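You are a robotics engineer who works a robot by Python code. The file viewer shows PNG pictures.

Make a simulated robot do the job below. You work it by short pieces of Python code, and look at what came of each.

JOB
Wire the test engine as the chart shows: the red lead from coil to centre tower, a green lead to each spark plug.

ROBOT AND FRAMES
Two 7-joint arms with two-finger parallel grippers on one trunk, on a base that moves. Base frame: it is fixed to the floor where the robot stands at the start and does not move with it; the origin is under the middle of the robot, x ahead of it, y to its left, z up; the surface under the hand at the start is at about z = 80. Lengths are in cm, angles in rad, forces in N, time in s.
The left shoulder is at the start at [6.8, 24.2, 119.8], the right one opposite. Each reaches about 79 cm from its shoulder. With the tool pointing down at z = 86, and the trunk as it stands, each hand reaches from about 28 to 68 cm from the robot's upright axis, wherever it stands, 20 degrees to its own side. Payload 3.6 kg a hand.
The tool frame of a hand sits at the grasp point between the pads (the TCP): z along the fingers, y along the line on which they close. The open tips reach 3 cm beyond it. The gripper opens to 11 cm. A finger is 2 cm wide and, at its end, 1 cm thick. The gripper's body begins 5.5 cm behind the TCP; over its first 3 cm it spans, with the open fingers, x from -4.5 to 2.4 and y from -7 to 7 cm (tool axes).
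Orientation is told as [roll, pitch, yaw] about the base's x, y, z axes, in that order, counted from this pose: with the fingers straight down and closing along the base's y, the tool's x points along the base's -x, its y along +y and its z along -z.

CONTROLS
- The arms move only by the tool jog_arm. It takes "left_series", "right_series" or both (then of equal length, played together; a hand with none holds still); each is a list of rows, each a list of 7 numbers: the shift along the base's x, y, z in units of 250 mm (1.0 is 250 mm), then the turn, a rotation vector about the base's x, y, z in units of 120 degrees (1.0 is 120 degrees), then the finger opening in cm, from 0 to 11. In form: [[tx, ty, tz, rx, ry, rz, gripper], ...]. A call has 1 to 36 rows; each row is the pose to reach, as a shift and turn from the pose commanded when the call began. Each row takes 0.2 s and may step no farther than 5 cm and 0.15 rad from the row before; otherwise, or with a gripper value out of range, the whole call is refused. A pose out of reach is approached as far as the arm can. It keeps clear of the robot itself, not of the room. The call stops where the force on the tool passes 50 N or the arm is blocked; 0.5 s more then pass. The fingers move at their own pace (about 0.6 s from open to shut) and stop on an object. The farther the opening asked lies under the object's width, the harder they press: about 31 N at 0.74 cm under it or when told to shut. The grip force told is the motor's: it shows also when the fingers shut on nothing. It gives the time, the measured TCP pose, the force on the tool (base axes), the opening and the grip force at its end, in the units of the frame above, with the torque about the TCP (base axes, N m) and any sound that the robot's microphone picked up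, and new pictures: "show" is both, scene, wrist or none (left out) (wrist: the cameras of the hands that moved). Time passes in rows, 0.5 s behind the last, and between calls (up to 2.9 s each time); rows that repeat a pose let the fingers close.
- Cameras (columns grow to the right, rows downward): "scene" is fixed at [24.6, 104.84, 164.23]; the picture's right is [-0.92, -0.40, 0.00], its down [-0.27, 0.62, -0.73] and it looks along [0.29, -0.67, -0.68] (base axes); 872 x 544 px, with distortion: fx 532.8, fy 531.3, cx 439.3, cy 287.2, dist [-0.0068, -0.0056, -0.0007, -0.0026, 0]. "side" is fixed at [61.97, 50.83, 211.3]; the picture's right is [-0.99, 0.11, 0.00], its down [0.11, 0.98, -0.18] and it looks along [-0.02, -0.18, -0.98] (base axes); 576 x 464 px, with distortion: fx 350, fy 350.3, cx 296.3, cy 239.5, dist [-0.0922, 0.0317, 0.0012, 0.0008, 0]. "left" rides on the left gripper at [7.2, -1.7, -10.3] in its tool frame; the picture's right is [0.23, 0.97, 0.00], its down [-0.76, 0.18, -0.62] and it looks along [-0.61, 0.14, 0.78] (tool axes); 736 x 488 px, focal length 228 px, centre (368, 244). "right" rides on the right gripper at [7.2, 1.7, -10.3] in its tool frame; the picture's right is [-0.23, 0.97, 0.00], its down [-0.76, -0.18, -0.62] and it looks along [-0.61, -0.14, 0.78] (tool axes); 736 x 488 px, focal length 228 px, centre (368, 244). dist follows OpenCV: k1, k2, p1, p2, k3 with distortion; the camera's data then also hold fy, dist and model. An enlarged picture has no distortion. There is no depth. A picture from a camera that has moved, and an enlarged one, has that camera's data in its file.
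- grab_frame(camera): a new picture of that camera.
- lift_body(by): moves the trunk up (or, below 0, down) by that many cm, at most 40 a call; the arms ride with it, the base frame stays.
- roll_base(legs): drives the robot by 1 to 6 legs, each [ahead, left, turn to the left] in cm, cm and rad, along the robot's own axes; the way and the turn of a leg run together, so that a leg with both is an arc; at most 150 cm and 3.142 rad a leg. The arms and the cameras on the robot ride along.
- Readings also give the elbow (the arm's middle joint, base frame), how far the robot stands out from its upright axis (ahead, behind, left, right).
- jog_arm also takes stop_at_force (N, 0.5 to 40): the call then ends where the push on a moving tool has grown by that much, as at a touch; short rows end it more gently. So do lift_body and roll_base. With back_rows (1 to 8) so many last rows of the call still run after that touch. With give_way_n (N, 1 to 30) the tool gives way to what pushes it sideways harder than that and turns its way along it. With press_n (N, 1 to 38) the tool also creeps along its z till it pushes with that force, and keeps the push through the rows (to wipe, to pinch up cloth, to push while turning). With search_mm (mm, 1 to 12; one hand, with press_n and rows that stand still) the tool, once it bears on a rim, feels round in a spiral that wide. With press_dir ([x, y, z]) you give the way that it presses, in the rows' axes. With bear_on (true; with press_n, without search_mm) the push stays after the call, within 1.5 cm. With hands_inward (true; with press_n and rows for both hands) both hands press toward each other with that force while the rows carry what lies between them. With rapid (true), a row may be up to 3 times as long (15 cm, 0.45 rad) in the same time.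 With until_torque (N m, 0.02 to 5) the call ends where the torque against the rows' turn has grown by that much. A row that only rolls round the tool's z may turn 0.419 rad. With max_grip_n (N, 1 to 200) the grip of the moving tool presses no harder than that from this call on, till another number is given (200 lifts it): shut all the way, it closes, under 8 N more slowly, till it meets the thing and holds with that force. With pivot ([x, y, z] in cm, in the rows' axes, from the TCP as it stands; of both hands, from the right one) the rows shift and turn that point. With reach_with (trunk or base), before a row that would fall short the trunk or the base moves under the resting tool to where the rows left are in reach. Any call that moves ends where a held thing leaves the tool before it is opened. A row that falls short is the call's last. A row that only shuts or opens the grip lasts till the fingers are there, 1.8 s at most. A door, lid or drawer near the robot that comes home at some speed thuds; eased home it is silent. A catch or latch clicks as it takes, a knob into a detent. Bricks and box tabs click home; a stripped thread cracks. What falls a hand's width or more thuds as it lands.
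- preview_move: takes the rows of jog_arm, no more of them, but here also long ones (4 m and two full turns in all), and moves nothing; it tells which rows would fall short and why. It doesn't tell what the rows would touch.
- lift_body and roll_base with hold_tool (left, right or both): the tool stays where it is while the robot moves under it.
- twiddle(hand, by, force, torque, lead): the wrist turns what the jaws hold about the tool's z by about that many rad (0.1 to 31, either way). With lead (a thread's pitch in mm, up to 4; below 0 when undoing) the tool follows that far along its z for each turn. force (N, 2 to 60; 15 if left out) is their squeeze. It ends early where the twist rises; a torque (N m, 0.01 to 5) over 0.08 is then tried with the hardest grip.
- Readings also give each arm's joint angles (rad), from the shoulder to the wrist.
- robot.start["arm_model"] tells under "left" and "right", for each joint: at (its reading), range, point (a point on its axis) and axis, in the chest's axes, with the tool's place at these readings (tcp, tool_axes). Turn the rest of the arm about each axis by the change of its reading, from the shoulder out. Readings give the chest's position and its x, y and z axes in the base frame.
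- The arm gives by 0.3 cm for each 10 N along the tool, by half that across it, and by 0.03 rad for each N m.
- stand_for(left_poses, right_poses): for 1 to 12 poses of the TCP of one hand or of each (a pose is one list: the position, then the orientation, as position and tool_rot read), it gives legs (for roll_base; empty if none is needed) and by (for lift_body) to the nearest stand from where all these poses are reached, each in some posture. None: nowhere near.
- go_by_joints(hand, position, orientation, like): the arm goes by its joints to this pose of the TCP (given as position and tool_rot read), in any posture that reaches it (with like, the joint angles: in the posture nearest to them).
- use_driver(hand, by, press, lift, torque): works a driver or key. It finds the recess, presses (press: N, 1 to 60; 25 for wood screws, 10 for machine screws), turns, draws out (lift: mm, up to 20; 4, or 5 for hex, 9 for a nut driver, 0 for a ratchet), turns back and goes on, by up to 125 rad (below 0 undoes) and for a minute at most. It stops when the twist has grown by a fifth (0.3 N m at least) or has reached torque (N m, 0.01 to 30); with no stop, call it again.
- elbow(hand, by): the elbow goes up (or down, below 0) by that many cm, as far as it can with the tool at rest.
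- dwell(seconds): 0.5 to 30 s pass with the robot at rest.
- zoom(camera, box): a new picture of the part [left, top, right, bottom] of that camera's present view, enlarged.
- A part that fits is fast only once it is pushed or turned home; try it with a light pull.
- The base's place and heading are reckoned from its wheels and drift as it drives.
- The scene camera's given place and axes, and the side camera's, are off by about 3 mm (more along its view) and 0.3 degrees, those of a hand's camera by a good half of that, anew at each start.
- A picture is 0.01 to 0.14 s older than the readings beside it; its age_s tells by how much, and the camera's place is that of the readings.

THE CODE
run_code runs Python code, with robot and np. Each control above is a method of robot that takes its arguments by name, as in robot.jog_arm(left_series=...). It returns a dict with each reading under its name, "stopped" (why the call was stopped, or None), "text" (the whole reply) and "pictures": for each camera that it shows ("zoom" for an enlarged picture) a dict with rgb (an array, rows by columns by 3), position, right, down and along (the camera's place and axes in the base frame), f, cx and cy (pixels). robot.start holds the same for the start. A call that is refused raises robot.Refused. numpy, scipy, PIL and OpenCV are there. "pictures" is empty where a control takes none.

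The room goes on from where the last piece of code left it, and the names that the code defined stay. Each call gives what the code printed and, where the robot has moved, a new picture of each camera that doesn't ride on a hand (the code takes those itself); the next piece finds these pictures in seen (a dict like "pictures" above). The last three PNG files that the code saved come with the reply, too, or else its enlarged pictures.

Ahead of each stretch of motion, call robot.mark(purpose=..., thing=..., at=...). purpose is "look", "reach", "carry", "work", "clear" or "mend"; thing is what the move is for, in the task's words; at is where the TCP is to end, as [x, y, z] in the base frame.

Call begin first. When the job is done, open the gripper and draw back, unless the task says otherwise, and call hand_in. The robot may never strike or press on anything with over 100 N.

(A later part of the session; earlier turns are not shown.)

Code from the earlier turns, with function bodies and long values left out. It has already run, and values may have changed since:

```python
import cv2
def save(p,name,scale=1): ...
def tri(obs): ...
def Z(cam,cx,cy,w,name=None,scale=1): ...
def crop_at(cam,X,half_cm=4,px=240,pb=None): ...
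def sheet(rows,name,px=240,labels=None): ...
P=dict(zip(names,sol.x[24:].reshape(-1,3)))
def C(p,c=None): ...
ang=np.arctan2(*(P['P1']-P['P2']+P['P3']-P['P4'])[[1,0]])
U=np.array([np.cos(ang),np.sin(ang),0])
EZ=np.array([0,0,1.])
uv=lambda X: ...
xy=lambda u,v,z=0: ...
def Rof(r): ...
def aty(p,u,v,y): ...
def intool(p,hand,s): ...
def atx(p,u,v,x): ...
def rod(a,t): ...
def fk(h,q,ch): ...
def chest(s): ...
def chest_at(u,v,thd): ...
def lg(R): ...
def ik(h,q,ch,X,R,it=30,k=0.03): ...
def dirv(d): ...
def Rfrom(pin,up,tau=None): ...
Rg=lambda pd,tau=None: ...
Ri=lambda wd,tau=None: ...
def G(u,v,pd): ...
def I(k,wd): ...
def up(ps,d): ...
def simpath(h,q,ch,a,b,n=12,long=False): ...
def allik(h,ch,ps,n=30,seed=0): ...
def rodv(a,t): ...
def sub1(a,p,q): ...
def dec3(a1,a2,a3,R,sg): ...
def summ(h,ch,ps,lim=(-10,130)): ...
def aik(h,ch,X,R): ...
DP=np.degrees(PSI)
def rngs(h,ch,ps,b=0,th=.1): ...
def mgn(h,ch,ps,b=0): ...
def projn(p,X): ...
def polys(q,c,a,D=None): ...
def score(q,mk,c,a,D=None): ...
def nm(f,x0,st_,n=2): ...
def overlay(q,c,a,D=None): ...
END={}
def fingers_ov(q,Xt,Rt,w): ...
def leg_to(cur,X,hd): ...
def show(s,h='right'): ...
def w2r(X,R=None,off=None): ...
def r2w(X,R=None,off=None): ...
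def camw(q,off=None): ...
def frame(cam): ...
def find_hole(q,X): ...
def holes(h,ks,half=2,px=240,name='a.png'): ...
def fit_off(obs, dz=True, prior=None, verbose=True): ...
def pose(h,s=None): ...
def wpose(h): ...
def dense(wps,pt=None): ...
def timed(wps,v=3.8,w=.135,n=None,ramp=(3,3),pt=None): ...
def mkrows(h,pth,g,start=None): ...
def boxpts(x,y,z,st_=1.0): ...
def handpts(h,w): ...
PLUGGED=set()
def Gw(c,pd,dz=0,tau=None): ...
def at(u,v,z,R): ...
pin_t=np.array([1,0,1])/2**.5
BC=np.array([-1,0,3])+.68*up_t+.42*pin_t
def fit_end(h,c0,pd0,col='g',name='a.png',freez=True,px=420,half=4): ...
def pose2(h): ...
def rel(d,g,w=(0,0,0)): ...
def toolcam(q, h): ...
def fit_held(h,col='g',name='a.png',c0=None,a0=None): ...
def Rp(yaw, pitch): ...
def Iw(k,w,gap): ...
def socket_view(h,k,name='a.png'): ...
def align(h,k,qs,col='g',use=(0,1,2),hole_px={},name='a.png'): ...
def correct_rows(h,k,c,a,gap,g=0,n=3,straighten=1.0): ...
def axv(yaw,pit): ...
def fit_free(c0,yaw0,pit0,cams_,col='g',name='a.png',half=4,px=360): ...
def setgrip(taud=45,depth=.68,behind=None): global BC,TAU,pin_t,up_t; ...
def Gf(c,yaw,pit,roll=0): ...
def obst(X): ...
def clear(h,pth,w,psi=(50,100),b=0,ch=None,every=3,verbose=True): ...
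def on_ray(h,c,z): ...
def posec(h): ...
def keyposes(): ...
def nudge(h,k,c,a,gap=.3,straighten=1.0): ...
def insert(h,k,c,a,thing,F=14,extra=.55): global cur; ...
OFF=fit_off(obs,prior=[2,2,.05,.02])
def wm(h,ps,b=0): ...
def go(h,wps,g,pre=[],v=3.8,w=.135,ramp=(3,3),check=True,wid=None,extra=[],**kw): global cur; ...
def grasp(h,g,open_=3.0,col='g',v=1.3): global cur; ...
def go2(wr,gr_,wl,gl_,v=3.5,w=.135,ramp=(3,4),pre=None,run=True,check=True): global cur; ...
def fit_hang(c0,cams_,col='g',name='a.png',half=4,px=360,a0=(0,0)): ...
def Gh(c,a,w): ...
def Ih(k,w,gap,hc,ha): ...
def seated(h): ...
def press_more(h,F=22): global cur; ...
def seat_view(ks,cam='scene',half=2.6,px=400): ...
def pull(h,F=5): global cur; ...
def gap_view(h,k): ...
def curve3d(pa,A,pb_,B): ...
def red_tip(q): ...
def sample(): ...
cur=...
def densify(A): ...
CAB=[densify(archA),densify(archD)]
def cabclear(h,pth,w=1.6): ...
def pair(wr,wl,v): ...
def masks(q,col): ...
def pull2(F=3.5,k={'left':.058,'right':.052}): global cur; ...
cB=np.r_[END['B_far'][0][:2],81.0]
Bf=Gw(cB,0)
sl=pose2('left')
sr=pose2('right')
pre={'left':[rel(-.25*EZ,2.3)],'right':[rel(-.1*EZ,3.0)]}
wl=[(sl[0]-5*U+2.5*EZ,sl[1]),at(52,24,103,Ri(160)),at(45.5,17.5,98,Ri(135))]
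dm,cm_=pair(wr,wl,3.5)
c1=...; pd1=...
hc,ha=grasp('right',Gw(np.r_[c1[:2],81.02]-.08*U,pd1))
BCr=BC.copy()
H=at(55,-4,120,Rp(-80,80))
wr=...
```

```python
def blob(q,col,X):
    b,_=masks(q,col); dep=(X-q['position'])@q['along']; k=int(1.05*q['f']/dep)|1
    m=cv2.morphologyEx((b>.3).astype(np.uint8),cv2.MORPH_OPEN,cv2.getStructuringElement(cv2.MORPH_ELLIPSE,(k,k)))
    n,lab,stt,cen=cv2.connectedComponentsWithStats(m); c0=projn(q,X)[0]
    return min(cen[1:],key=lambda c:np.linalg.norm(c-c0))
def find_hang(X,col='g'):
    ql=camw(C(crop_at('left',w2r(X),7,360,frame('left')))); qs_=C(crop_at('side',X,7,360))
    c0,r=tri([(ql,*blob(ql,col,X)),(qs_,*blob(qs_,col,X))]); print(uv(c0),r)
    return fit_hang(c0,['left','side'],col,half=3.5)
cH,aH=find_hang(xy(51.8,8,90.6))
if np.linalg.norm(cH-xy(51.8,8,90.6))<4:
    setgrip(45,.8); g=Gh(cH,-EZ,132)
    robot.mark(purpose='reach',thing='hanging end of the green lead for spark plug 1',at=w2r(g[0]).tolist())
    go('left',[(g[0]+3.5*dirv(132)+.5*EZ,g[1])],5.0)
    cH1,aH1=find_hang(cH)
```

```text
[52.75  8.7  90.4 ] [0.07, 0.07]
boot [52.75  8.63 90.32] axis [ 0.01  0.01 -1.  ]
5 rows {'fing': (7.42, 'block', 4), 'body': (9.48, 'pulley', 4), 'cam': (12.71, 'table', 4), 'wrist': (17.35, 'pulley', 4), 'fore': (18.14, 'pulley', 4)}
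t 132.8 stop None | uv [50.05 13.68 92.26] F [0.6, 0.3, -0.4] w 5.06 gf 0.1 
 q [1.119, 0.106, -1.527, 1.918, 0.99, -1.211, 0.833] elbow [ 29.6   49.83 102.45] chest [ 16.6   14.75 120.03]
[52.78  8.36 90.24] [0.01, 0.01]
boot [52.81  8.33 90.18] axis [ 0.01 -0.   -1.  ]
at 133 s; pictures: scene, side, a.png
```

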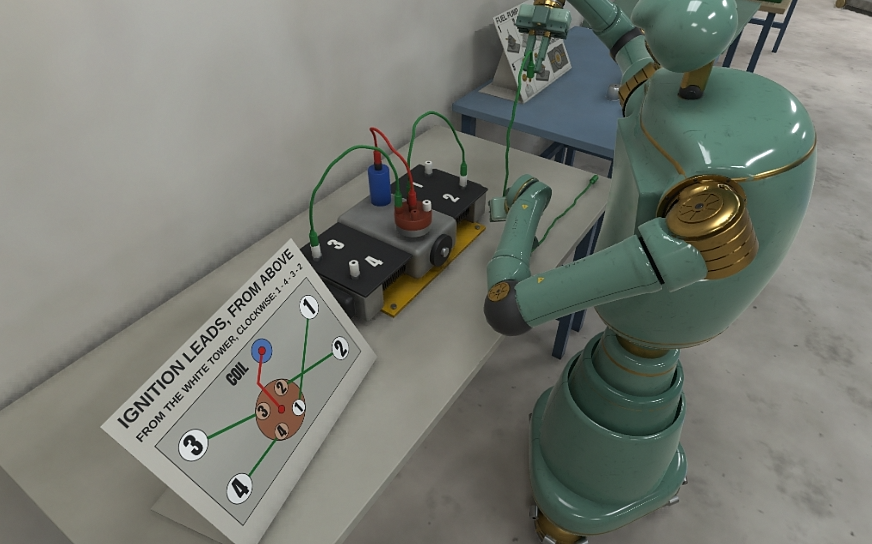

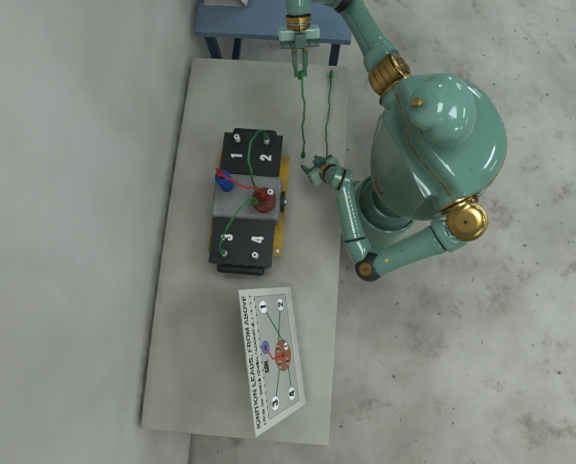

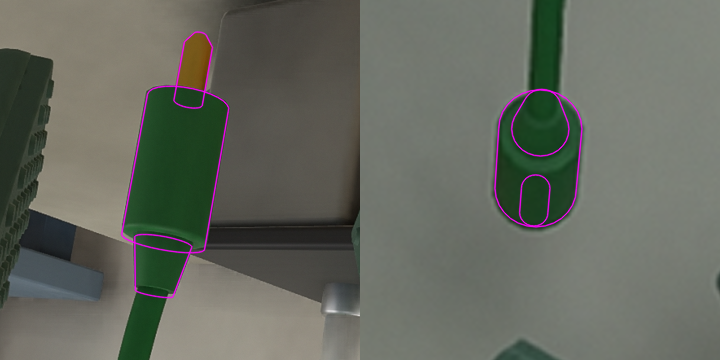

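```python
cH2,aH2=find_hang(cH); cL,aL=fit_hang(cH2,['left'],name='b.png',half=3.3,a0=aH2[:2]/-aH2[2])
```

```text
[52.78  8.35 90.24] [0.01, 0.01]
boot [52.81  8.33 90.18] axis [ 0.02 -0.   -1.  ]
boot [52.81  8.33 90.18] axis [ 0.02 -0.   -1.  ]
at 133 s; pictures: a.png, b.png
```

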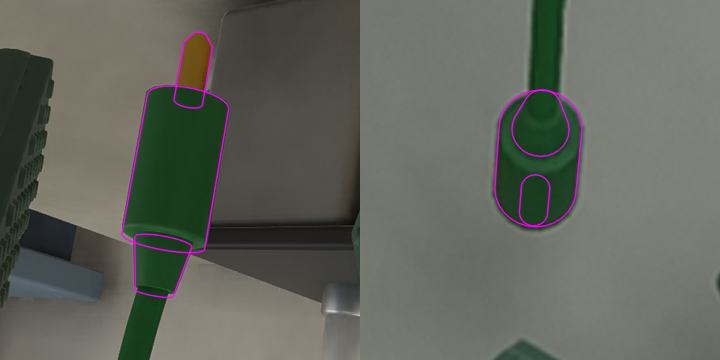

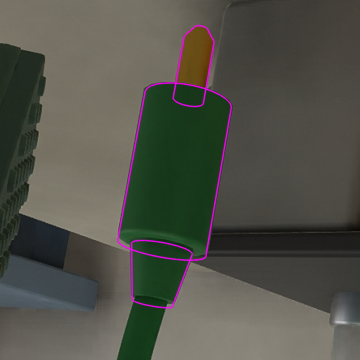

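```python
hcl,hal=grasp('left',Gh(cL,aL,132),open_=4.0)
hc,ha=fit_held('right',name=None,c0=BCr)
archR=np.array([P['TC']+4*EZ,xy(65.6,28,106),xy(68,27,109.5),xy(73,25,111.5),xy(78,23,112),xy(79.8,22.3,109),P['CO']+4*EZ]); CAB.append(densify(archR))
tr=Ih('P1',275,1.0,hc,ha); tl=Ih('T1',190,1.2,hcl,hal)
wr=[at(64,-4,118,Rp(278,86)),at(73,-.5,113,Ri(276)),at(77.4,3.8,104,Ri(275)),tr]
wl=[at(54,10,100,Ri(140)),at(57,17,107.5,Ri(165)),at(62,25,106.5,Ri(188)),tl]
dm,cm_=pair(wr,wl,2.8)
if 1.4<cur['left_grip_width']<1.7 and dm<36 and cm_>.7 and ha@pin_t>.98 and hal@pin_t>.98:
    robot.mark(purpose='carry',thing='green lead to the white tower and spark plug 1',at=w2r(tl[0]).tolist())
    if go2(wr,0,wl,0,v=2.8,check=False):
        qs,pb=socket_view('left','T1','a.png'); cl,al=align('left','T1',qs,name='a.png')
        qsr,pb=socket_view('right','P1','b.png'); cr,ar=align('right','P1',qsr,name='b.png')
```

```text
t 134.6 stop None | uv [52.45 10.33 91.76] F [-0.3, -0.9, -0.4] w 1.55 gf 31.0 
 q [1.101, -0.007, -1.529, 1.775, 0.946, -1.173, 0.806] elbow [ 31.04  46.54 101.99] chest [ 16.58  14.77 120.03]
at [51.3   9.61 92.03] aim [51.42  9.85 91.93]
held: along 0.26 side -0.03 up 0.10 | yaw -1.0 pitch 0.1 deg
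held: along 0.01 side 0.02 up -0.01 | yaw -0.2 pitch -0.2 deg
horiz [13. 13. 15. 16. 18. 19. 21. 22. 23. 24. 25. 25. 26. 26. 26. 26. 26.]
vert [29. 27. 24. 21. 18. 15. 12.  9.  5.  3.  1. -1. -3. -5. -5. -5. -5.]
[19.9 19.  17.5 16.1 14.7 13.4 12.3 11.5 10.9  9.9  9.3  9.1  9.1  9.2
  9.3  9.2  9.1]
[13.8 13.2 12.5 12.3 12.2 11.9 11.8 11.7 11.6 10.9  9.   6.9  4.6  2.8
  2.2  1.9  1.8]
17 rows {'fing': (2.77, 'P1', 16), 'body': (10.03, 'P2', 16), 'cam': (14.61, 'cover', 16), 'wrist': (18.23, 'P1', 16), 'fore': (19.02, 'P1', 16)}
17 rows {'fing': (1.37, 'TC', 16), 'body': (9.45, 'block', 0), 'cam': (12.68, 'table', 0), 'wrist': (16.28, 'pulley', 0), 'fore': (17.08, 'pulley', 0)}
hand to hand 20.1
t 138.5 stop None | uv [78.97  3.11 98.53] F [0.7, -0.3, -0.9] w 1.54 gf 31.3 
 q [1.752, 1.178, -1.92, 1.288, -0.979, 1.211, 1.37] elbow [ 55.47 -22.91 120.02] chest [ 16.48  14.73 120.37]
t 138.5 stop None | uv [ 61.8   26.27 103.72] F [0.2, -0.3, -0.3] w 1.55 gf 30.7 
 q [1.433, -0.007, -1.403, 1.7, 1.166, -1.908, 1.887] elbow [ 34.76  48.23 112.59] chest [ 16.48  14.73 120.37]
 cam 0 hole [210.9 151. ] shift [-0.15 -0.01 -0.27]
tip - hole (u,v,z) [ 0.09 -0.05  0.82] tilt deg [-0.03 -0.09] | in tool: along 0.55 side -0.01 up 0.06
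 cam 0 hole [204.3 162.7] shift [-0.01 -0.13 -0.25]
tip - hole (u,v,z) [-0.09 -0.12  0.77] tilt deg [-0.21 -1.  ] | in tool: along 0.19 side 0.09 up -0.10
at 139 s; pictures: scene, side, a.png, b.png
```

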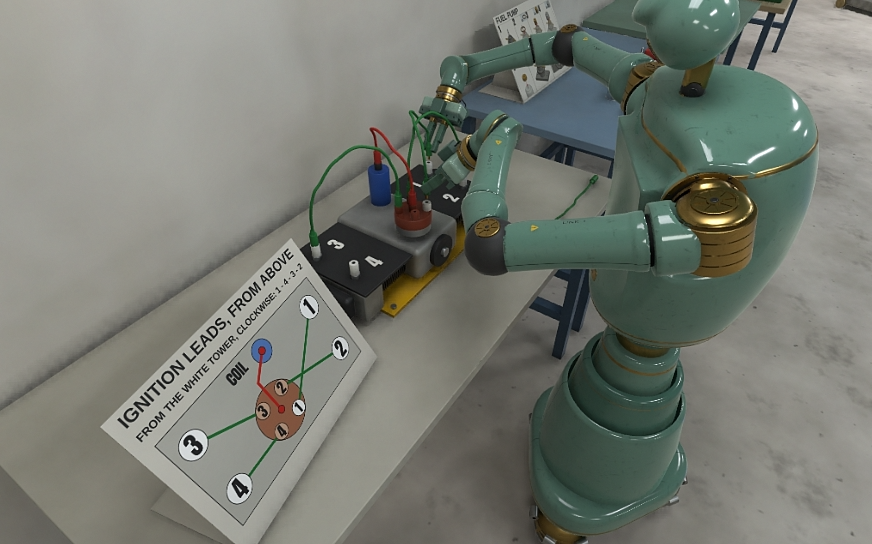

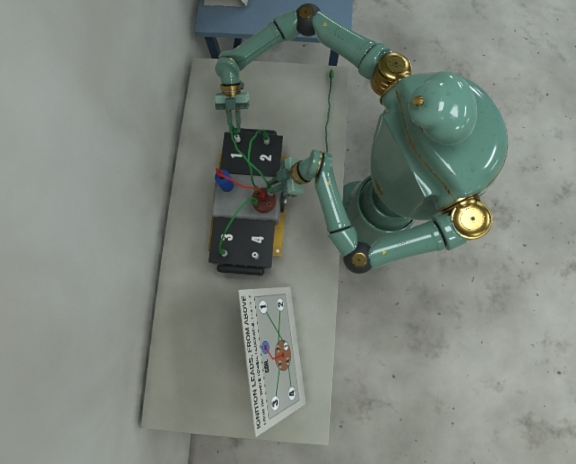

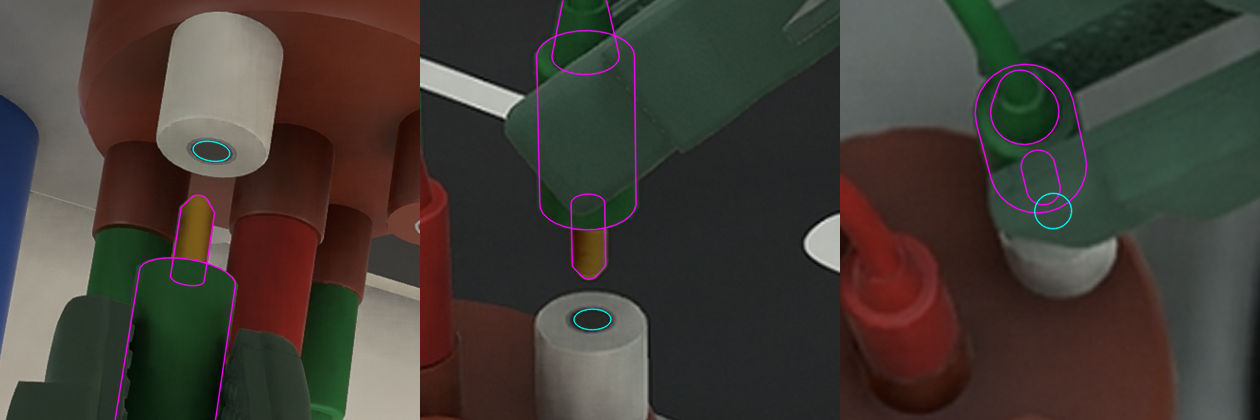

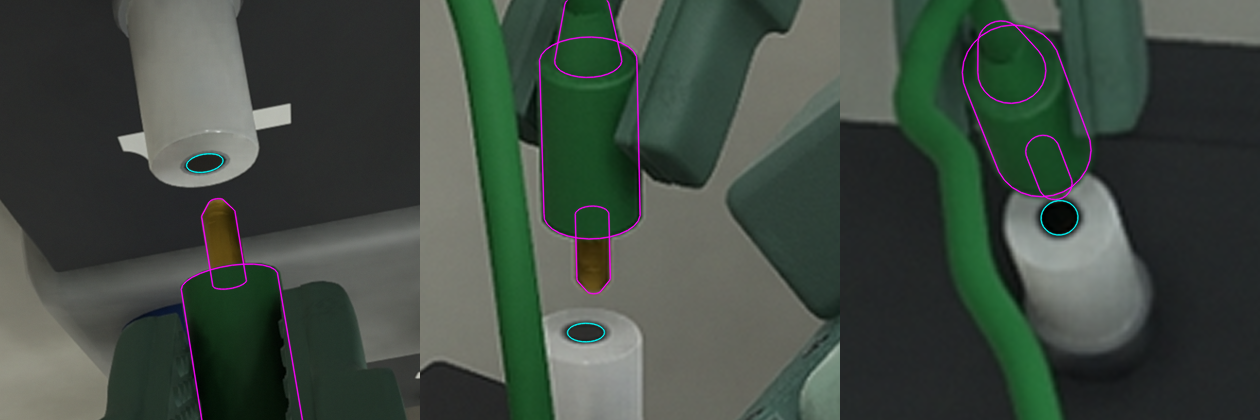

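```python
insert('right','P1',cr,ar,'green lead into spark plug 1',F=26,extra=.85)
if seated('right'):
    PLUGGED.add('P1'); qs,pb=socket_view('left','T1','a.png'); cl,al=align('left','T1',qs,name='a.png')
    if np.linalg.norm((cl+2.8*al-P['T1'])[:2])<.3 and -al[2]>.998:
        insert('left','T1',cl,al,'green lead into the white tower',F=26,extra=.95)
        if seated('left'): PLUGGED.add('T1'); print(cur['right_force']); pull2(3.5,{'left':.052,'right':.05})
sheet([[gap_view('right','P1'),gap_view('left','T1')]],'b.png',400)
```

```text
t 141.8 stop None | uv [78.97  3.23 96.24] F [1.4, -2.1, 17.1] w 1.54 gf 30.3 
 q [1.679, 1.159, -1.902, 1.255, -0.929, 1.169, 1.323] elbow [ 55.89 -22.62 118.79] chest [ 16.37  14.73 120.46]
went 2.29 need 2.17 heard snap
 cam 0 hole [211.9 152.2] shift [-0.15 -0.03 -0.29]
tip - hole (u,v,z) [-0.05  0.01  0.86] tilt deg [-0.08 -0.05] | in tool: along 0.52 side 0.03 up 0.01
t 145.3 stop None | uv [ 61.73  26.42 101.43] F [1.3, 0.1, 19.6] w 1.55 gf 30.9 
 q [1.386, 0.002, -1.443, 1.695, 1.073, -1.857, 1.878] elbow [ 34.4   48.57 110.89] chest [ 16.28  14.67 120.45]
went 2.30 need 2.26 heard snap
[4.4, -1.8, 14.5]
pull {'left': 1.2012, 'right': 0.9} [-2.0, -0.1, -6.6] [2.3, -0.8, -0.6] None
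at 146 s; pictures: scene, side, a.png, b.png
```

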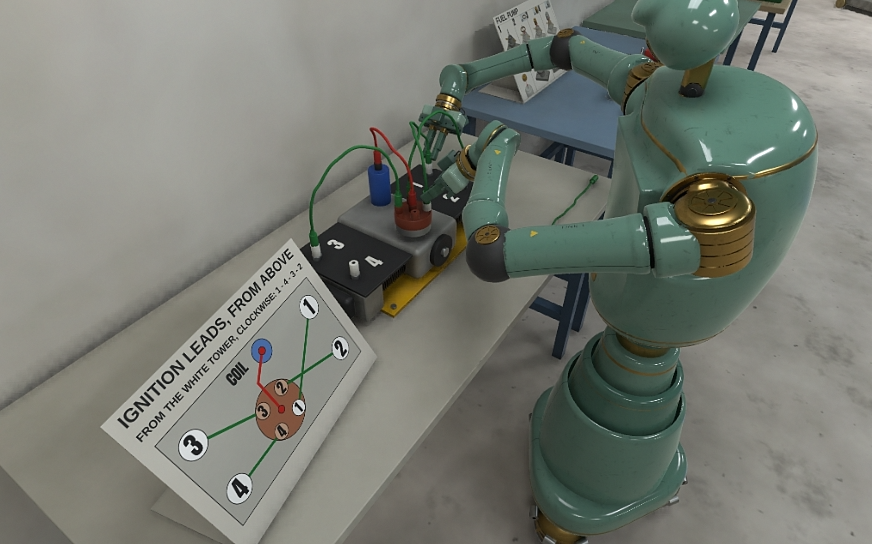

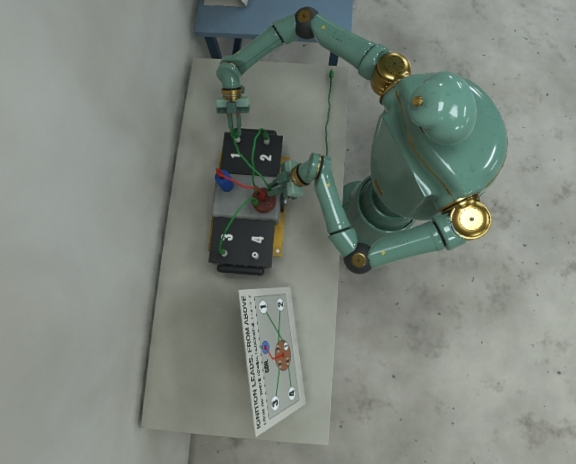

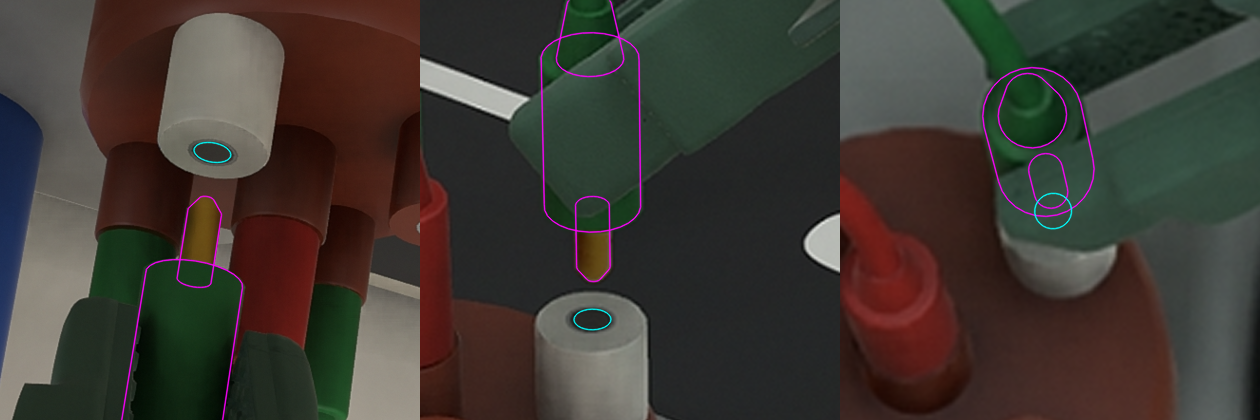

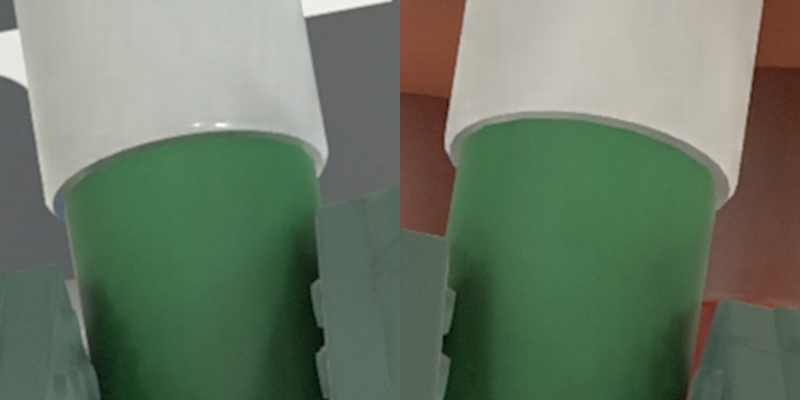

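```python
ch=r2w(*chest(cur)); sl=pose2('left'); sr=pose2('right'); cC=np.r_[END['C_l'][0][:2],81.0]; cCr=np.r_[END['C_r'][0][:2],81.0]
for tau in(45,38,32):
    setgrip(tau,.72); g=Gw(cC,90); print(tau,rngs('left',ch,g,1,.0))
    print('   ',robot.preview_move(left_series=mkrows('left',[at(50,20,98,Rp(140,45)),up(g,3.5),g],3,sl))['text'][:220])
setgrip(45,.72)
g=Gw(cC,90); print('right C_l',rngs('right',ch,g,0,.0)); print(robot.preview_move(right_series=mkrows('right',[at(68,-10,104,Rp(320,55)),at(52,-2,96,Rp(40,25)),up(g,3.5),g],3,sr))['text'][:220])
g=Gw(cCr,270)
for b in(0,1):
    r=aik('right',ch,*g)
    for ps in(60,76,92,108,124): i=np.abs(DP-ps).argmin(); print('C_r',b,ps,r['q'][b][i],r['mg'][b][i].round(2),uv(r['el'][i]).round())
```

```text
45 out
    left hand would fall short: row 2, 3 (row 2: joint 2 at its end (1 is at the shoulder); short by 10.8 cm and 0.681 rad; no clear posture reaches the last pose from here; it does with the base -14.1 cm ahead and -14.1 to 
38 d=58.6 none
    left hand would fall short: row 2, 3 (row 2: joint 2 at its end (1 is at the shoulder); short by 8.5 cm and 0.524 rad; no clear posture reaches the last pose from here; it does with the base 0.0 cm ahead and -10.0 to the
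32 d=57.0 none
    left hand would fall short: row 2, 3 (row 2: joint 2 at its end (1 is at the shoulder); short by 6.6 cm and 0.419 rad; no clear posture reaches the last pose from here; it does with the base -7.1 cm ahead and -7.1 to the
right C_l d=28.3 psi 52..148(84) best 56 mg 0.15 q [ 1.4   1.19 -2.39  2.36  2.68  0.47  1.08] el [ 52. -25. 114.]
right hand would fall short: row 2, 3, 4 (row 2: joint 4 at its end (1 is at the shoulder); short by 5.5 cm and 0.384 rad; another posture of the arm reaches the last pose; with reach_with the robot looks for a place fro
C_r 0 60 [-1.21  1.12  0.37  2.27  2.83  2.06  2.04] -0.05 [ 31. -37. 115.]
C_r 0 76 [-1.04  0.89  0.37  2.27  2.62  2.18  1.71] 0.11 [ 25. -36. 111.]
C_r 0 92 [-0.91  0.67  0.41  2.27  2.42  2.26  1.41] 0.24 [ 21. -33. 106.]
C_r 0 108 [-0.79  0.45  0.49  2.27  2.26  2.26  1.14] 0.25 [ 17. -28. 102.]
C_r 0 124 [-0.65  0.23  0.58  2.27  2.14  2.2   0.91] 0.25 [ 15. -23.  98.]
C_r 1 60 [-1.21  1.12  0.37  2.27  1.08 -2.06  0.28] -0.05 [ 31. -37. 115.]
C_r 1 76 [-1.04  0.89  0.37  2.27  1.01 -2.18  0.11] 0.11 [ 25. -36. 111.]
C_r 1 92 [-0.91  0.67  0.41  2.27  0.9  -2.26 -0.11] 0.24 [ 21. -33. 106.]
C_r 1 108 [-0.79  0.45  0.49  2.27  0.74 -2.26 -0.38] 0.25 [ 17. -28. 102.]
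C_r 1 124 [-0.65  0.23  0.58  2.27  0.55 -2.2  -0.68] 0.25 [ 15. -23.  98.]
at 146 s; pictures: scene, side
```

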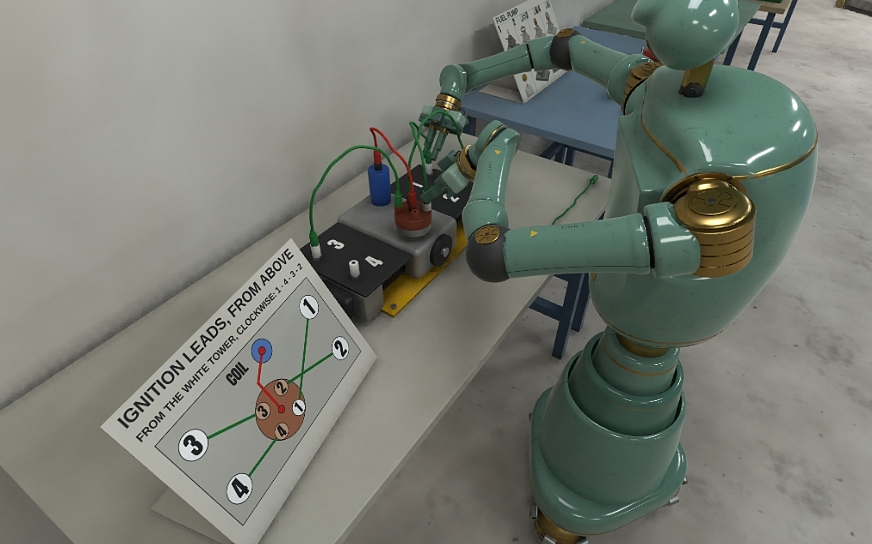

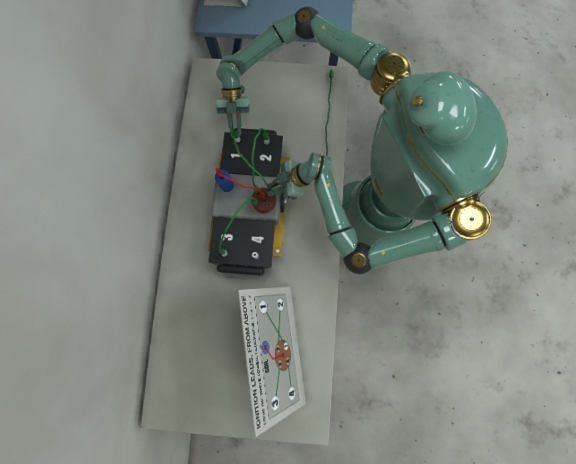

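```python
gC=Gw(cC,90)
KL=[gC,up(gC,4),at(46,22,100,Rp(92,45)),at(49,38,124,Rp(100,80)),Iw('P4',170,-1.5)]
KR=[at(51,25.5,95,Ri(212)),Iw('T4',195,-1.8),Iw('T4',195,2)]
out=[]
for u in(0,3,6,9,12):
  for v in range(6,32,4):
    for th in range(-20,25,5):
        c_=chest_at(u,v,th); ms=[mgn('left',c_,ps,1) for ps in KL]+[mgn('right',c_,ps,0) for ps in KR]
        out.append((round(min(ms),2),u,v,th,np.array(ms)))
out.sort(key=lambda o:-o[0])
for o in out[:12]: print(*o)
c_=chest_at(*out[0][1:4])
for ps in KL: print('L',rngs('left',c_,ps,1,.03))
for ps in KR: print('R',rngs('right',c_,ps,0,.03)); print('R-',rngs('right',c_,ps,1,.03))
```

```text
0.01 6 18 -10 [0.03 0.05 0.39 0.01 0.5  0.13 0.13 0.14]
0.0 3 14 -5 [0.04 0.07 0.52 0.   0.74 0.21 0.08 0.08]
-0.01 0 10 0 [ 0.03  0.07  0.62 -0.01  1.03  0.26 -0.01  0.  ]
-0.01 3 18 -10 [-0.01  0.03  0.5   0.04  0.62  0.19  0.1   0.1 ]
-0.01 6 22 -20 [ 0.12  0.14  0.31 -0.01  0.34  0.15  0.04  0.04]
-0.01 9 22 -15 [-0.01  0.02  0.31 -0.    0.28  0.03  0.17  0.18]
-0.02 3 6 10 [-0.    0.02  0.62 -0.02  1.16  0.25  0.16  0.17]
-0.02 3 22 -20 [ 0.1   0.14  0.41  0.03  0.45  0.24 -0.02 -0.02]
-0.03 0 14 -5 [-0.03  0.03  0.62  0.03  0.88  0.26  0.02  0.02]
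-0.03 3 10 0 [ 0.08  0.1   0.55 -0.03  0.88  0.22  0.05  0.06]
-0.03 6 10 5 [-0.    0.01  0.52 -0.03  0.84  0.19  0.19  0.21]
-0.03 6 14 -5 [ 0.07  0.09  0.4  -0.03  0.61  0.17  0.11  0.12]
L d=57.2 none
L d=55.7 psi 80..88(12) best 88 mg 0.05 q [ 1.39 -0.35 -1.88  0.98  2.62 -2.76  1.2 ] el [ 41.  23. 110.]
L d=34.5 psi 28..116(92) best 56 mg 0.39 q [ 2.3   0.47 -2.17  2.12  2.26 -1.26  0.39] el [ 43.  48. 135.]
L d=38.3 none
L d=37.0 psi 68..148(84) best 80 mg 0.50 q [ 1.6   1.36 -1.79  2.02  0.94 -0.88  1.3 ] el [ 31.  69. 118.]
R d=39.3 psi 28..72(48) best 44 mg 0.13 q [ 2.13 -0.21 -2.23  1.92 -2.73  0.91 -1.36] el [ 38.  -3. 130.]
R- d=39.3 psi 28..148(124) best 108 mg 0.48 q [ 1.31  0.08 -1.55  1.92  0.96 -1.58  1.59] el [ 37. -12. 108.]
R d=51.8 psi 56..140(44) best 84 mg 0.13 q [ 1.67 -0.27 -1.73  1.27 -2.7   1.34 -2.18] el [ 39.  -1. 118.]
R- d=51.8 psi 56..140(88) best 96 mg 0.14 q [ 1.55 -0.26 -1.59  1.27  1.11 -1.45  1.66] el [ 39.  -1. 115.]
R d=51.6 psi 52..92(44) best 88 mg 0.14 q [ 1.7  -0.26 -1.62  1.28 -2.72  1.44 -2.29] el [ 39.  -1. 119.]
R- d=51.6 psi 52..136(88) best 92 mg 0.14 q [ 1.66 -0.26 -1.58  1.28  1.22 -1.48  1.67] el [ 39.  -1. 118.]
at 146 s; pictures: none, as the robot has not moved
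```

```python
gR=Gw(cCr,270)
plans={
 'viii':([(ps,1) for ps in(gR,up(gR,5),at(49,-14,100,Rp(270,45)),at(51,20,121,Rp(260,80)),Iw('T4',198,-1.8))],[at(53,32,92,Ri(150)),Iw('P4',170,-1.5)]),
 'i':([(ps,0) for ps in(gC,up(gC,4),at(45,12,100,Rp(110,40)),at(44,20,116,Rp(160,68)),at(45,28,121,Rp(220,78)),Iw('T4',195,-1.8))],[at(54.5,36,92,Ri(165)),Iw('P4',170,-1.5)])}
for nme,(KR,KL) in plans.items():
    out=[]
    for u in(-3,1,5,8,11):
      for v in range(0,32,4):
        for th in range(-10,40,7):
            c_=chest_at(u,v,th); ms=[mgn('right',c_,ps,b) for ps,b in KR]+[mgn('left',c_,ps,1) for ps in KL]
            out.append((round(min(ms),2),u,v,th,np.array(ms)))
    out.sort(key=lambda o:-o[0]); print(nme,'here',np.array([mgn('right',ch,ps,b) for ps,b in KR]+[mgn('left',ch,ps,1) for ps in KL]))
    for o in out[:7]: print(*o)
    for ps,b in KR: print('  R',rngs('right',ch,ps,b,.03))
```

```text
viii here [ 0.25  0.11 -1.    0.24  0.52  0.46  0.91]
0.54 -3 16 11 [0.81 0.69 0.62 0.58 0.54 0.74 0.79]
0.52 -3 20 11 [0.87 0.75 0.62 0.52 0.67 0.75 0.85]
0.52 1 16 11 [0.66 0.55 0.52 0.56 0.57 0.57 1.04]
0.49 1 20 11 [0.72 0.61 0.57 0.49 0.7  0.58 0.98]
0.48 -3 20 4 [0.95 0.85 0.63 0.55 0.48 0.62 1.07]
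0.48 -3 24 4 [1.04 0.92 0.63 0.48 0.61 0.65 1.01]
0.47 -3 20 18 [0.8  0.68 0.62 0.47 0.87 0.75 0.47]
  R d=30.8 psi 20..148(92) best 96 mg 0.25 q [-0.88  0.61  0.43  2.27  0.87 -2.26 -0.17] el [ 20. -32. 105.]
  R d=27.1 psi 12..148(76) best 12 mg 0.11 q [ 2.71  1.17  2.33  2.41  1.1  -1.5   0.68] el [ 48. -29. 128.]
  R out
  R d=30.6 psi 64..140(80) best 72 mg 0.24 q [ 2.72  0.93 -2.    2.27  2.39 -1.14  0.66] el [ 50. -21. 137.]
  R d=37.6 psi 28..148(124) best 80 mg 0.52 q [ 1.75  0.39 -1.82  1.99  1.34 -1.87  2.47] el [ 59.  -0. 121.]
i here [ 0.15  0.03 -1.    0.36  0.34  0.33  0.46  0.91]
0.43 -3 16 11 [0.74 0.64 0.67 0.65 0.46 0.43 0.74 0.79]
0.43 -3 20 11 [0.74 0.64 0.6  0.66 0.44 0.43 0.75 0.85]
0.43 1 16 11 [0.59 0.49 0.51 0.64 0.55 0.43 0.56 1.04]
0.41 1 12 18 [0.51 0.41 0.47 0.65 0.59 0.42 0.7  0.8 ]
0.41 1 20 4 [0.69 0.59 0.57 0.63 0.48 0.41 0.46 0.94]
0.41 1 24 4 [0.7  0.61 0.52 0.55 0.45 0.41 0.49 0.93]
0.4 -3 16 18 [0.63 0.54 0.54 0.66 0.51 0.4  0.86 0.42]
  R d=28.3 psi 52..148(84) best 56 mg 0.15 q [ 1.4   1.19 -2.39  2.36  2.68  0.47  1.08] el [ 52. -25. 114.]
  R d=25.1 psi 80..148(72) best 80 mg 0.03 q [ 0.26  1.34 -1.04  2.48 -2.76  0.58  0.06] el [ 45. -31. 111.]
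  R out
  R d=33.7 psi 24..80(60) best 48 mg 0.36 q [ 2.59  0.27 -1.77  2.15 -1.62  1.87 -1.22] el [ 49.  -2. 144.]
  R d=33.1 psi 32..96(68) best 52 mg 0.34 q [ 2.6   0.37 -1.67  2.18 -1.78  1.55 -2.01] el [ 49.  -5. 144.]
  R d=38.2 psi 24..132(76) best 119 mg 0.33 q [ 1.16  0.32 -1.19  1.97  2.52  2.42 -2.68] el [ 55.  -0. 105.]
at 146 s; pictures: none, as the robot has not moved
```

```python
sl=pose2('left'); sr=pose2('right'); pre={'left':[rel(-.25*EZ,2.4)],'right':[rel([0,0,0],3.0)]}
bl=(sl[0]+6*dirv(190)+3*EZ,sl[1]); br=(sr[0]-6.5*sr[1][:,2],sr[1])
o=cur['robot x, y, heading']; bp=r2w(np.r_[o[:2],0])*[1,1,0]; hd=o[2]+OFF[3]; print(uv(bp),np.degrees(hd-ang))
leg=leg_to([bp[0],bp[1],hd],xy(1,17),ang+np.radians(11)); print(leg)
sw={'right':[],'left':[]}
for s in np.linspace(0.001,1,10):
    th=leg[2]*s; d=rod(EZ,hd+th/2)@np.r_[leg[:2],0]*s*np.sin(th/2)/(th/2); Rz=rod(EZ,th)
    for h,b in(('right',br),('left',bl)): sw[h].append((bp+d+Rz@(b[0]-bp),Rz@b[1]))
m=[]
for h in sw:
    f,bd,cm=handpts(h,3); m.append(min(min(d.min() for d in obst(X+np.vstack([f,bd,cm])@R.T).values()) for X,R in sw[h])); m.append(min(cabclear(h,sw[h],3))); print(h,uv(sw[h][-1][0]))
print(m)
if min(m)>2.5:
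    robot.mark(purpose='clear',thing='green lead of spark plug 1',at=w2r(br[0]).tolist())
    if go2([br],3.0,[bl],2.4,v=2.5,ramp=(2,2),pre=pre,check=False):
        t=Z('side',255,165,130,'a.png',1.5); t2=Z('scene',420,160,200,'b.png')
```

```text
[11.29 12.52  0.  ] 27.43765563011526
[-8.269606223114652, 7.643749576979882, -0.28689121205449447]
right [ 60.97 -16.25 101.08]
left [ 46.33  16.07 104.67]
[np.float64(4.282361902700045), np.float64(9.8), np.float64(4.988245465450157), np.float64(7.8)]
4 rows {'fing': (0.51, 'P1', 0), 'body': (7.12, 'P1', 0), 'cam': (13.73, 'cover', 0), 'wrist': (14.87, 'P1', 0), 'fore': (15.66, 'P1', 0)}
4 rows {'fing': (0.25, 'T1', 0), 'body': (7.36, 'T1', 0), 'cam': (14.21, 'T1', 0), 'wrist': (15.1, 'T1', 0), 'fore': (15.9, 'T1', 0)}
hand to hand 23.3
t 147.6 stop None | uv [ 79.44  -1.13 101.01] F [-0.5, -0.6, 0.5] w 3.03 gf 0.0 
 q [1.812, 1.25, -1.902, 1.251, -1.054, 1.368, 1.3] elbow [ 54.52 -25.15 120.23] chest [ 16.61  14.7  120.12]
t 147.6 stop None | uv [ 55.73  25.2  104.76] F [0.5, -0.2, -0.1] w 2.36 gf 0.1 
 q [1.445, 0.028, -1.415, 1.944, 1.326, -2.161, 2.149] elbow [ 34.3   49.54 112.  ] chest [ 16.61  14.7  120.12]
at 148 s; pictures: scene, side, a.png, b.png
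```

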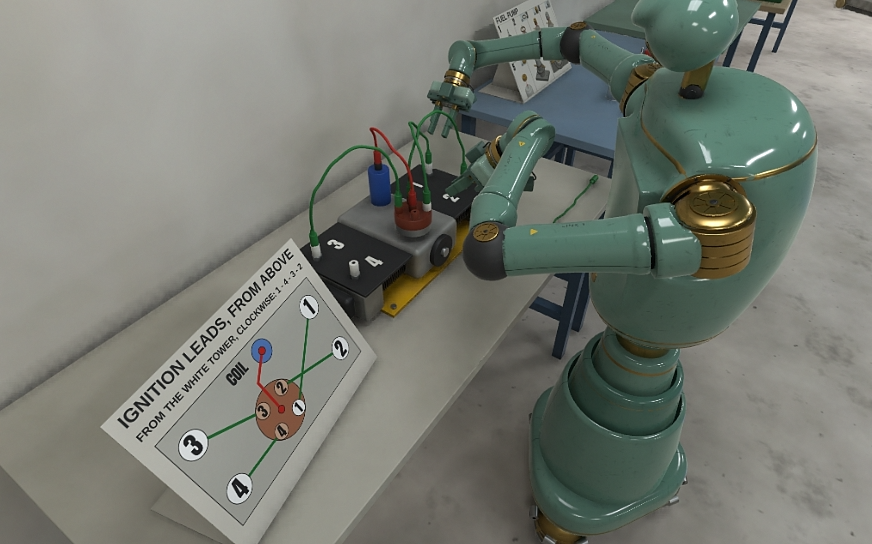

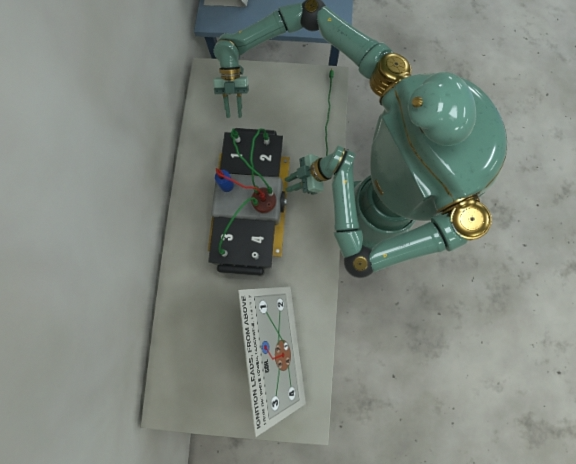

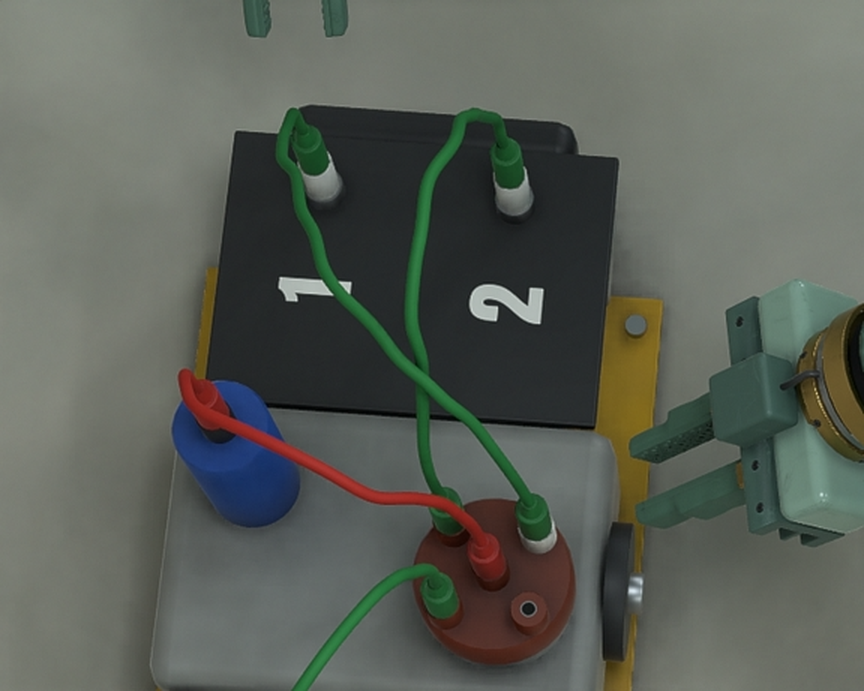

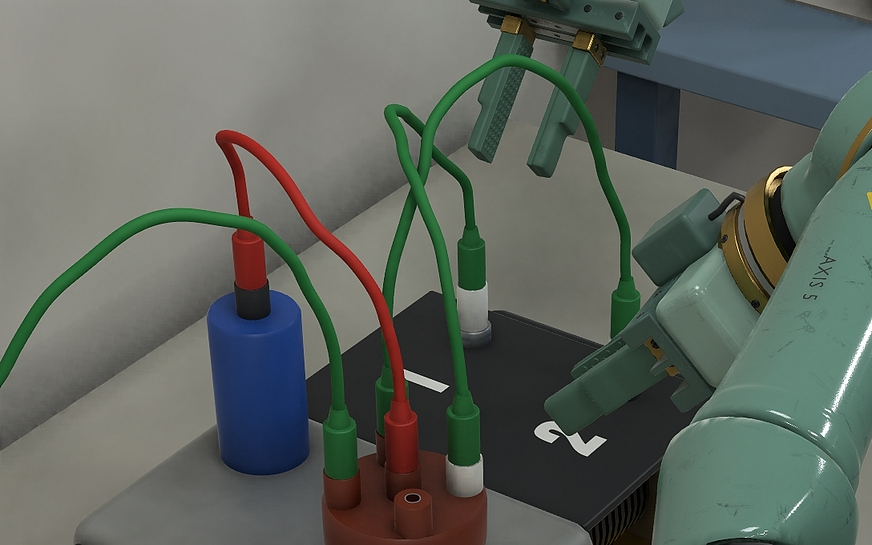

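```python
robot.mark(purpose='reach',thing='green lead for spark plug 4',at=w2r(gC[0]).tolist())
cur=robot.roll_base(legs=[leg]); show(cur); show(cur,'left'); o=cur['robot x, y, heading']; print(uv(r2w(np.r_[o[:2],0])),np.degrees(o[2]+OFF[3]-ang))
pl=frame('left'); pr_=frame('right'); ims=[]; obs=[]
def plug_obs(h,pb,k,col='g'):
    X=P[k]+1.42*EZ; q=crop_at(h,w2r(X),3.2,300,pb)
    if q is None: return
    q=C(q); qw=camw(q); mk=masks(qw,col); mk=(mk[0],mk[1]*0)
    x=nm(lambda x:-score(qw,mk,X+x[0]*qw['right']+x[1]*qw['down'],-EZ),[0,0],[.4,.4],2); Y=X+x[0]*qw['right']+x[1]*qw['down']
    ims.append(overlay(qw,Y,-EZ)); obs.append((X,q,projn(qw,Y)[0],4)); print(h,k,x)
for h,pb,ks in(('left',pl,['T1','P2','P3']),('right',pr_,['P1','P2'])):
    for k in ks: plug_obs(h,pb,k)
sheet([ims[:3],ims[3:]],'b.png',300)
hsl,_=holes('left',['T4','P4'],2,name='a.png'); save(pl,'c.png')
```

```text
t 149.2 stop None | uv [ 62.2  -15.53 101.08] F [0.5, 0.3, 1.0] w 3.03 gf 0.1 
 q [1.812, 1.25, -1.902, 1.25, -1.054, 1.368, 1.3] elbow [ 31.32 -30.87 119.91] chest [  6.7   17.95 120.14]
t 149.2 stop None | uv [ 47.32  16.63 104.8 ] F [-0.2, -0.8, -0.1] w 2.36 gf 0.0 
 q [1.447, 0.028, -1.417, 1.941, 1.328, -2.162, 2.147] elbow [ 33.71  46.4  112.51] chest [  6.7   17.95 120.14]
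[ 1.4  17.12  0.2 ] 10.420809114729813
left T1 [-0.21  0.15]
left P2 [-0.18  0.11]
left P3 [-0.34  0.19]
right P1 [0.03 0.14]
right P2 [0.01 0.12]
at 149 s; pictures: scene, side, b.png, a.png, c.png
```

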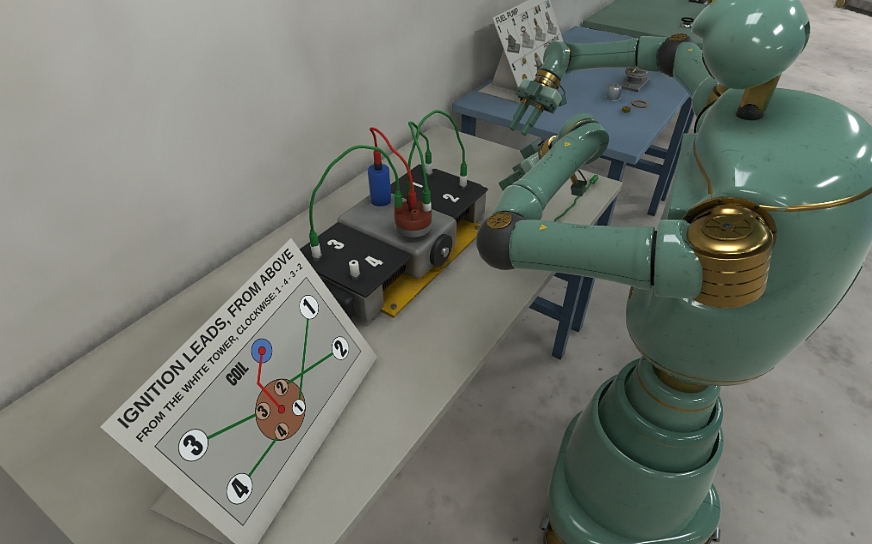

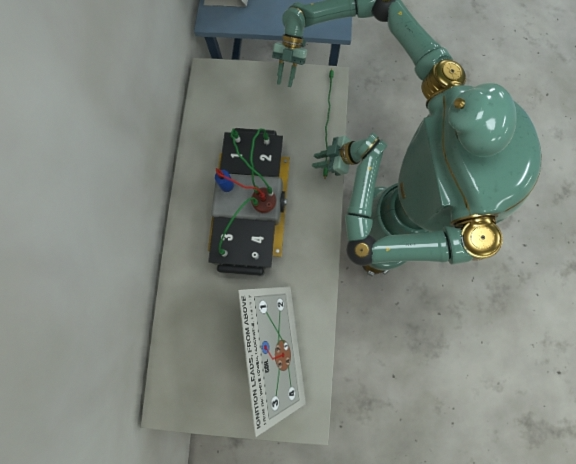

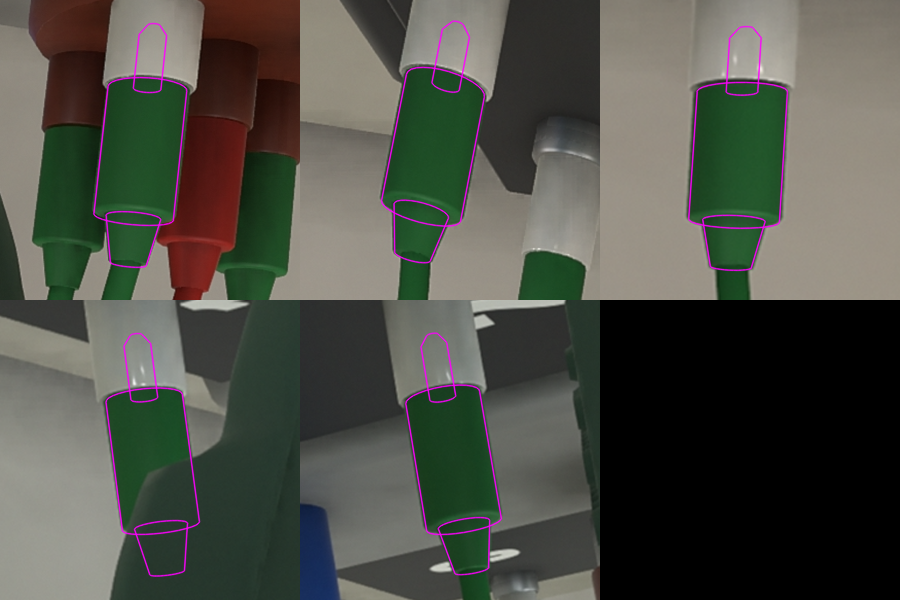

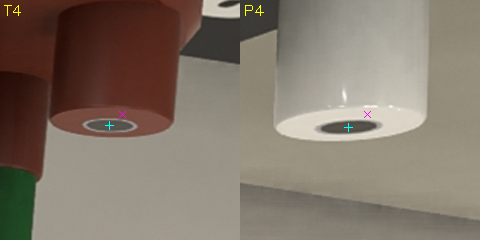

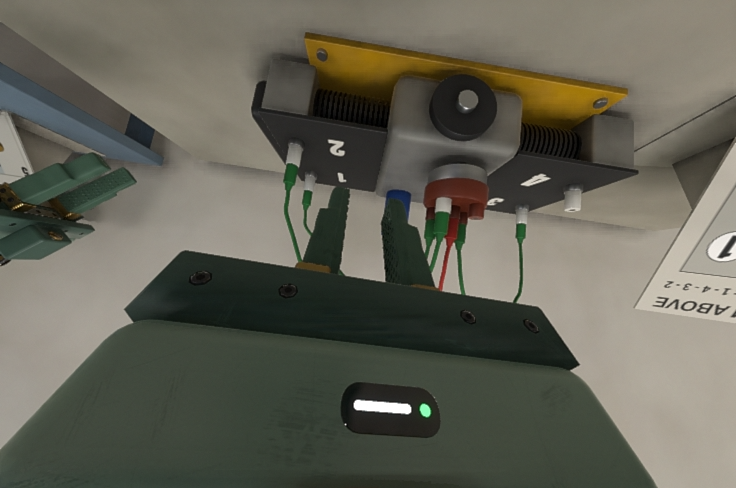

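```python
OFF=fit_off(obs+[(P[k],C(q_),c,4) for k,(q_,c) in hsl.items()],prior=[1,1,.3,.02]); OFF[2]=.2
ch=r2w(*chest(cur)); sr=pose2('right'); sl=pose2('left'); setgrip(45,.72); gC=Gw(cC,END['C_l'][1])
wr0=[at(55,-12,100,Rp(320,58)),at(47,2,95,Rp(35,25)),up(gC,3.5)]
wr1=[at(43.6,11,87,Rp(92,6)),at(43,9,102,Rp(105,45)),at(42,14,115,Rp(150,68)),at(42,22,121,Rp(190,75)),at(43.5,28,123,Rp(222,78))]
wr2=[at(54,30,112,Rp(198,88)),Iw('T4',182,3),Iw('T4',182,1),Iw('T4',182,-2.3)]
print(robot.preview_move(right_series=mkrows('right',wr0+[gC]+wr1+wr2,3,sr))['text'])
q=np.array(cur['right_joint angles']); prev=sr
for ps in wr0+[gC]+wr1+wr2:
    q,e,pts=simpath('right',q,ch,prev,ps,8); prev=ps; print(uv(ps[0]).round(),q,round(e,2),uv(pts[3]).round())
wl0=[at(45,32,103,Ri(163)),at(44,45,100,Ri(150))]
print(robot.preview_move(left_series=mkrows('left',wl0+[at(53,36.5,93.5,Ri(145)),at(60,44,101,Ri(165)),Iw('P4',175,1),Iw('P4',175,-2.3)],3,sl))['text'])
for w in(150,180,210): print('P3',w,rngs('left',ch,Iw('P3',w,-1.4),1))
```

```text
off [-0.96 -0.63  0.02] -0.66 res [ 0.5  0.3 -0.3  0.2 -0.1 -0.2 -0.9 -0.1  0.4  0.1  0.2 -0.2  0.  -0.2]
right hand would fall short: row 7, 8, 9, 10, 11, 12, 13 (row 7: the arm would meet the other arm; short by 9.3 cm and 0.75 rad; another posture of the arm reaches the last pose; with reach_with the robot looks for a place from which the rows are in reach)
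[ 56. -13. 103.] [ 2.02  1.09 -1.98  1.51 -1.78  1.84  0.67] 0.0 [ 33. -28. 124.]
[46.  2. 98.] [ 1.85  1.13 -1.92  2.32 -2.31  1.33  0.47] 0.0 [ 33. -29. 121.]
[44.  9. 87.] [ 1.43  1.04 -1.94  2.   -1.53  0.45 -0.86] 0.0 [ 34. -27. 114.]
[44.  9. 83.] [ 1.28  1.01 -1.85  1.92 -1.53  0.44 -0.93] 0.0 [ 33. -27. 112.]
[44.  9. 89.] [ 1.44  1.05 -1.81  2.06 -1.76  0.7  -0.73] 0.0 [ 34. -27. 115.]
[ 43.   9. 105.] [ 2.04  0.72 -1.83  2.13 -1.89  1.69 -0.8 ] 0.0 [ 39. -19. 128.]
[ 41.  15. 117.] [ 2.42  0.39 -1.78  2.06 -1.89  1.97 -1.51] 0.0 [ 36. -10. 139.]
[ 40.  22. 123.] [ 2.45  0.33 -1.62  2.   -1.95  1.83 -2.05] 0.0 [ 36.  -8. 141.]
[ 42.  27. 125.] [ 2.32  0.35 -1.52  1.89 -1.91  1.6  -2.54] 0.0 [ 38.  -9. 138.]
[ 52.  29. 114.] [ 2.16  0.18 -1.81  1.79 -2.37  1.51 -1.99] 0.0 [ 41.  -3. 133.]
[ 61.  30. 106.] [ 1.99  0.   -1.99  1.39 -2.46  1.46 -1.85] 0.0 [ 41.   3. 128.]
[ 61.  30. 104.] [ 1.96 -0.01 -2.03  1.39 -2.46  1.42 -1.79] 0.0 [ 42.   3. 127.]
[ 61.  30. 100.] [ 1.91 -0.03 -2.07  1.37 -2.49  1.38 -1.73] 0.0 [ 42.   4. 125.]
every row is in reach
P3 150 out
P3 180 d=60.0 psi 40..148(112) best 56 mg 0.36 q [ 1.64  0.05 -2.18  0.39  2.14 -0.59  0.33] el [ 34.  47. 116.]
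P3 210 out
at 149 s; pictures: scene, side
```

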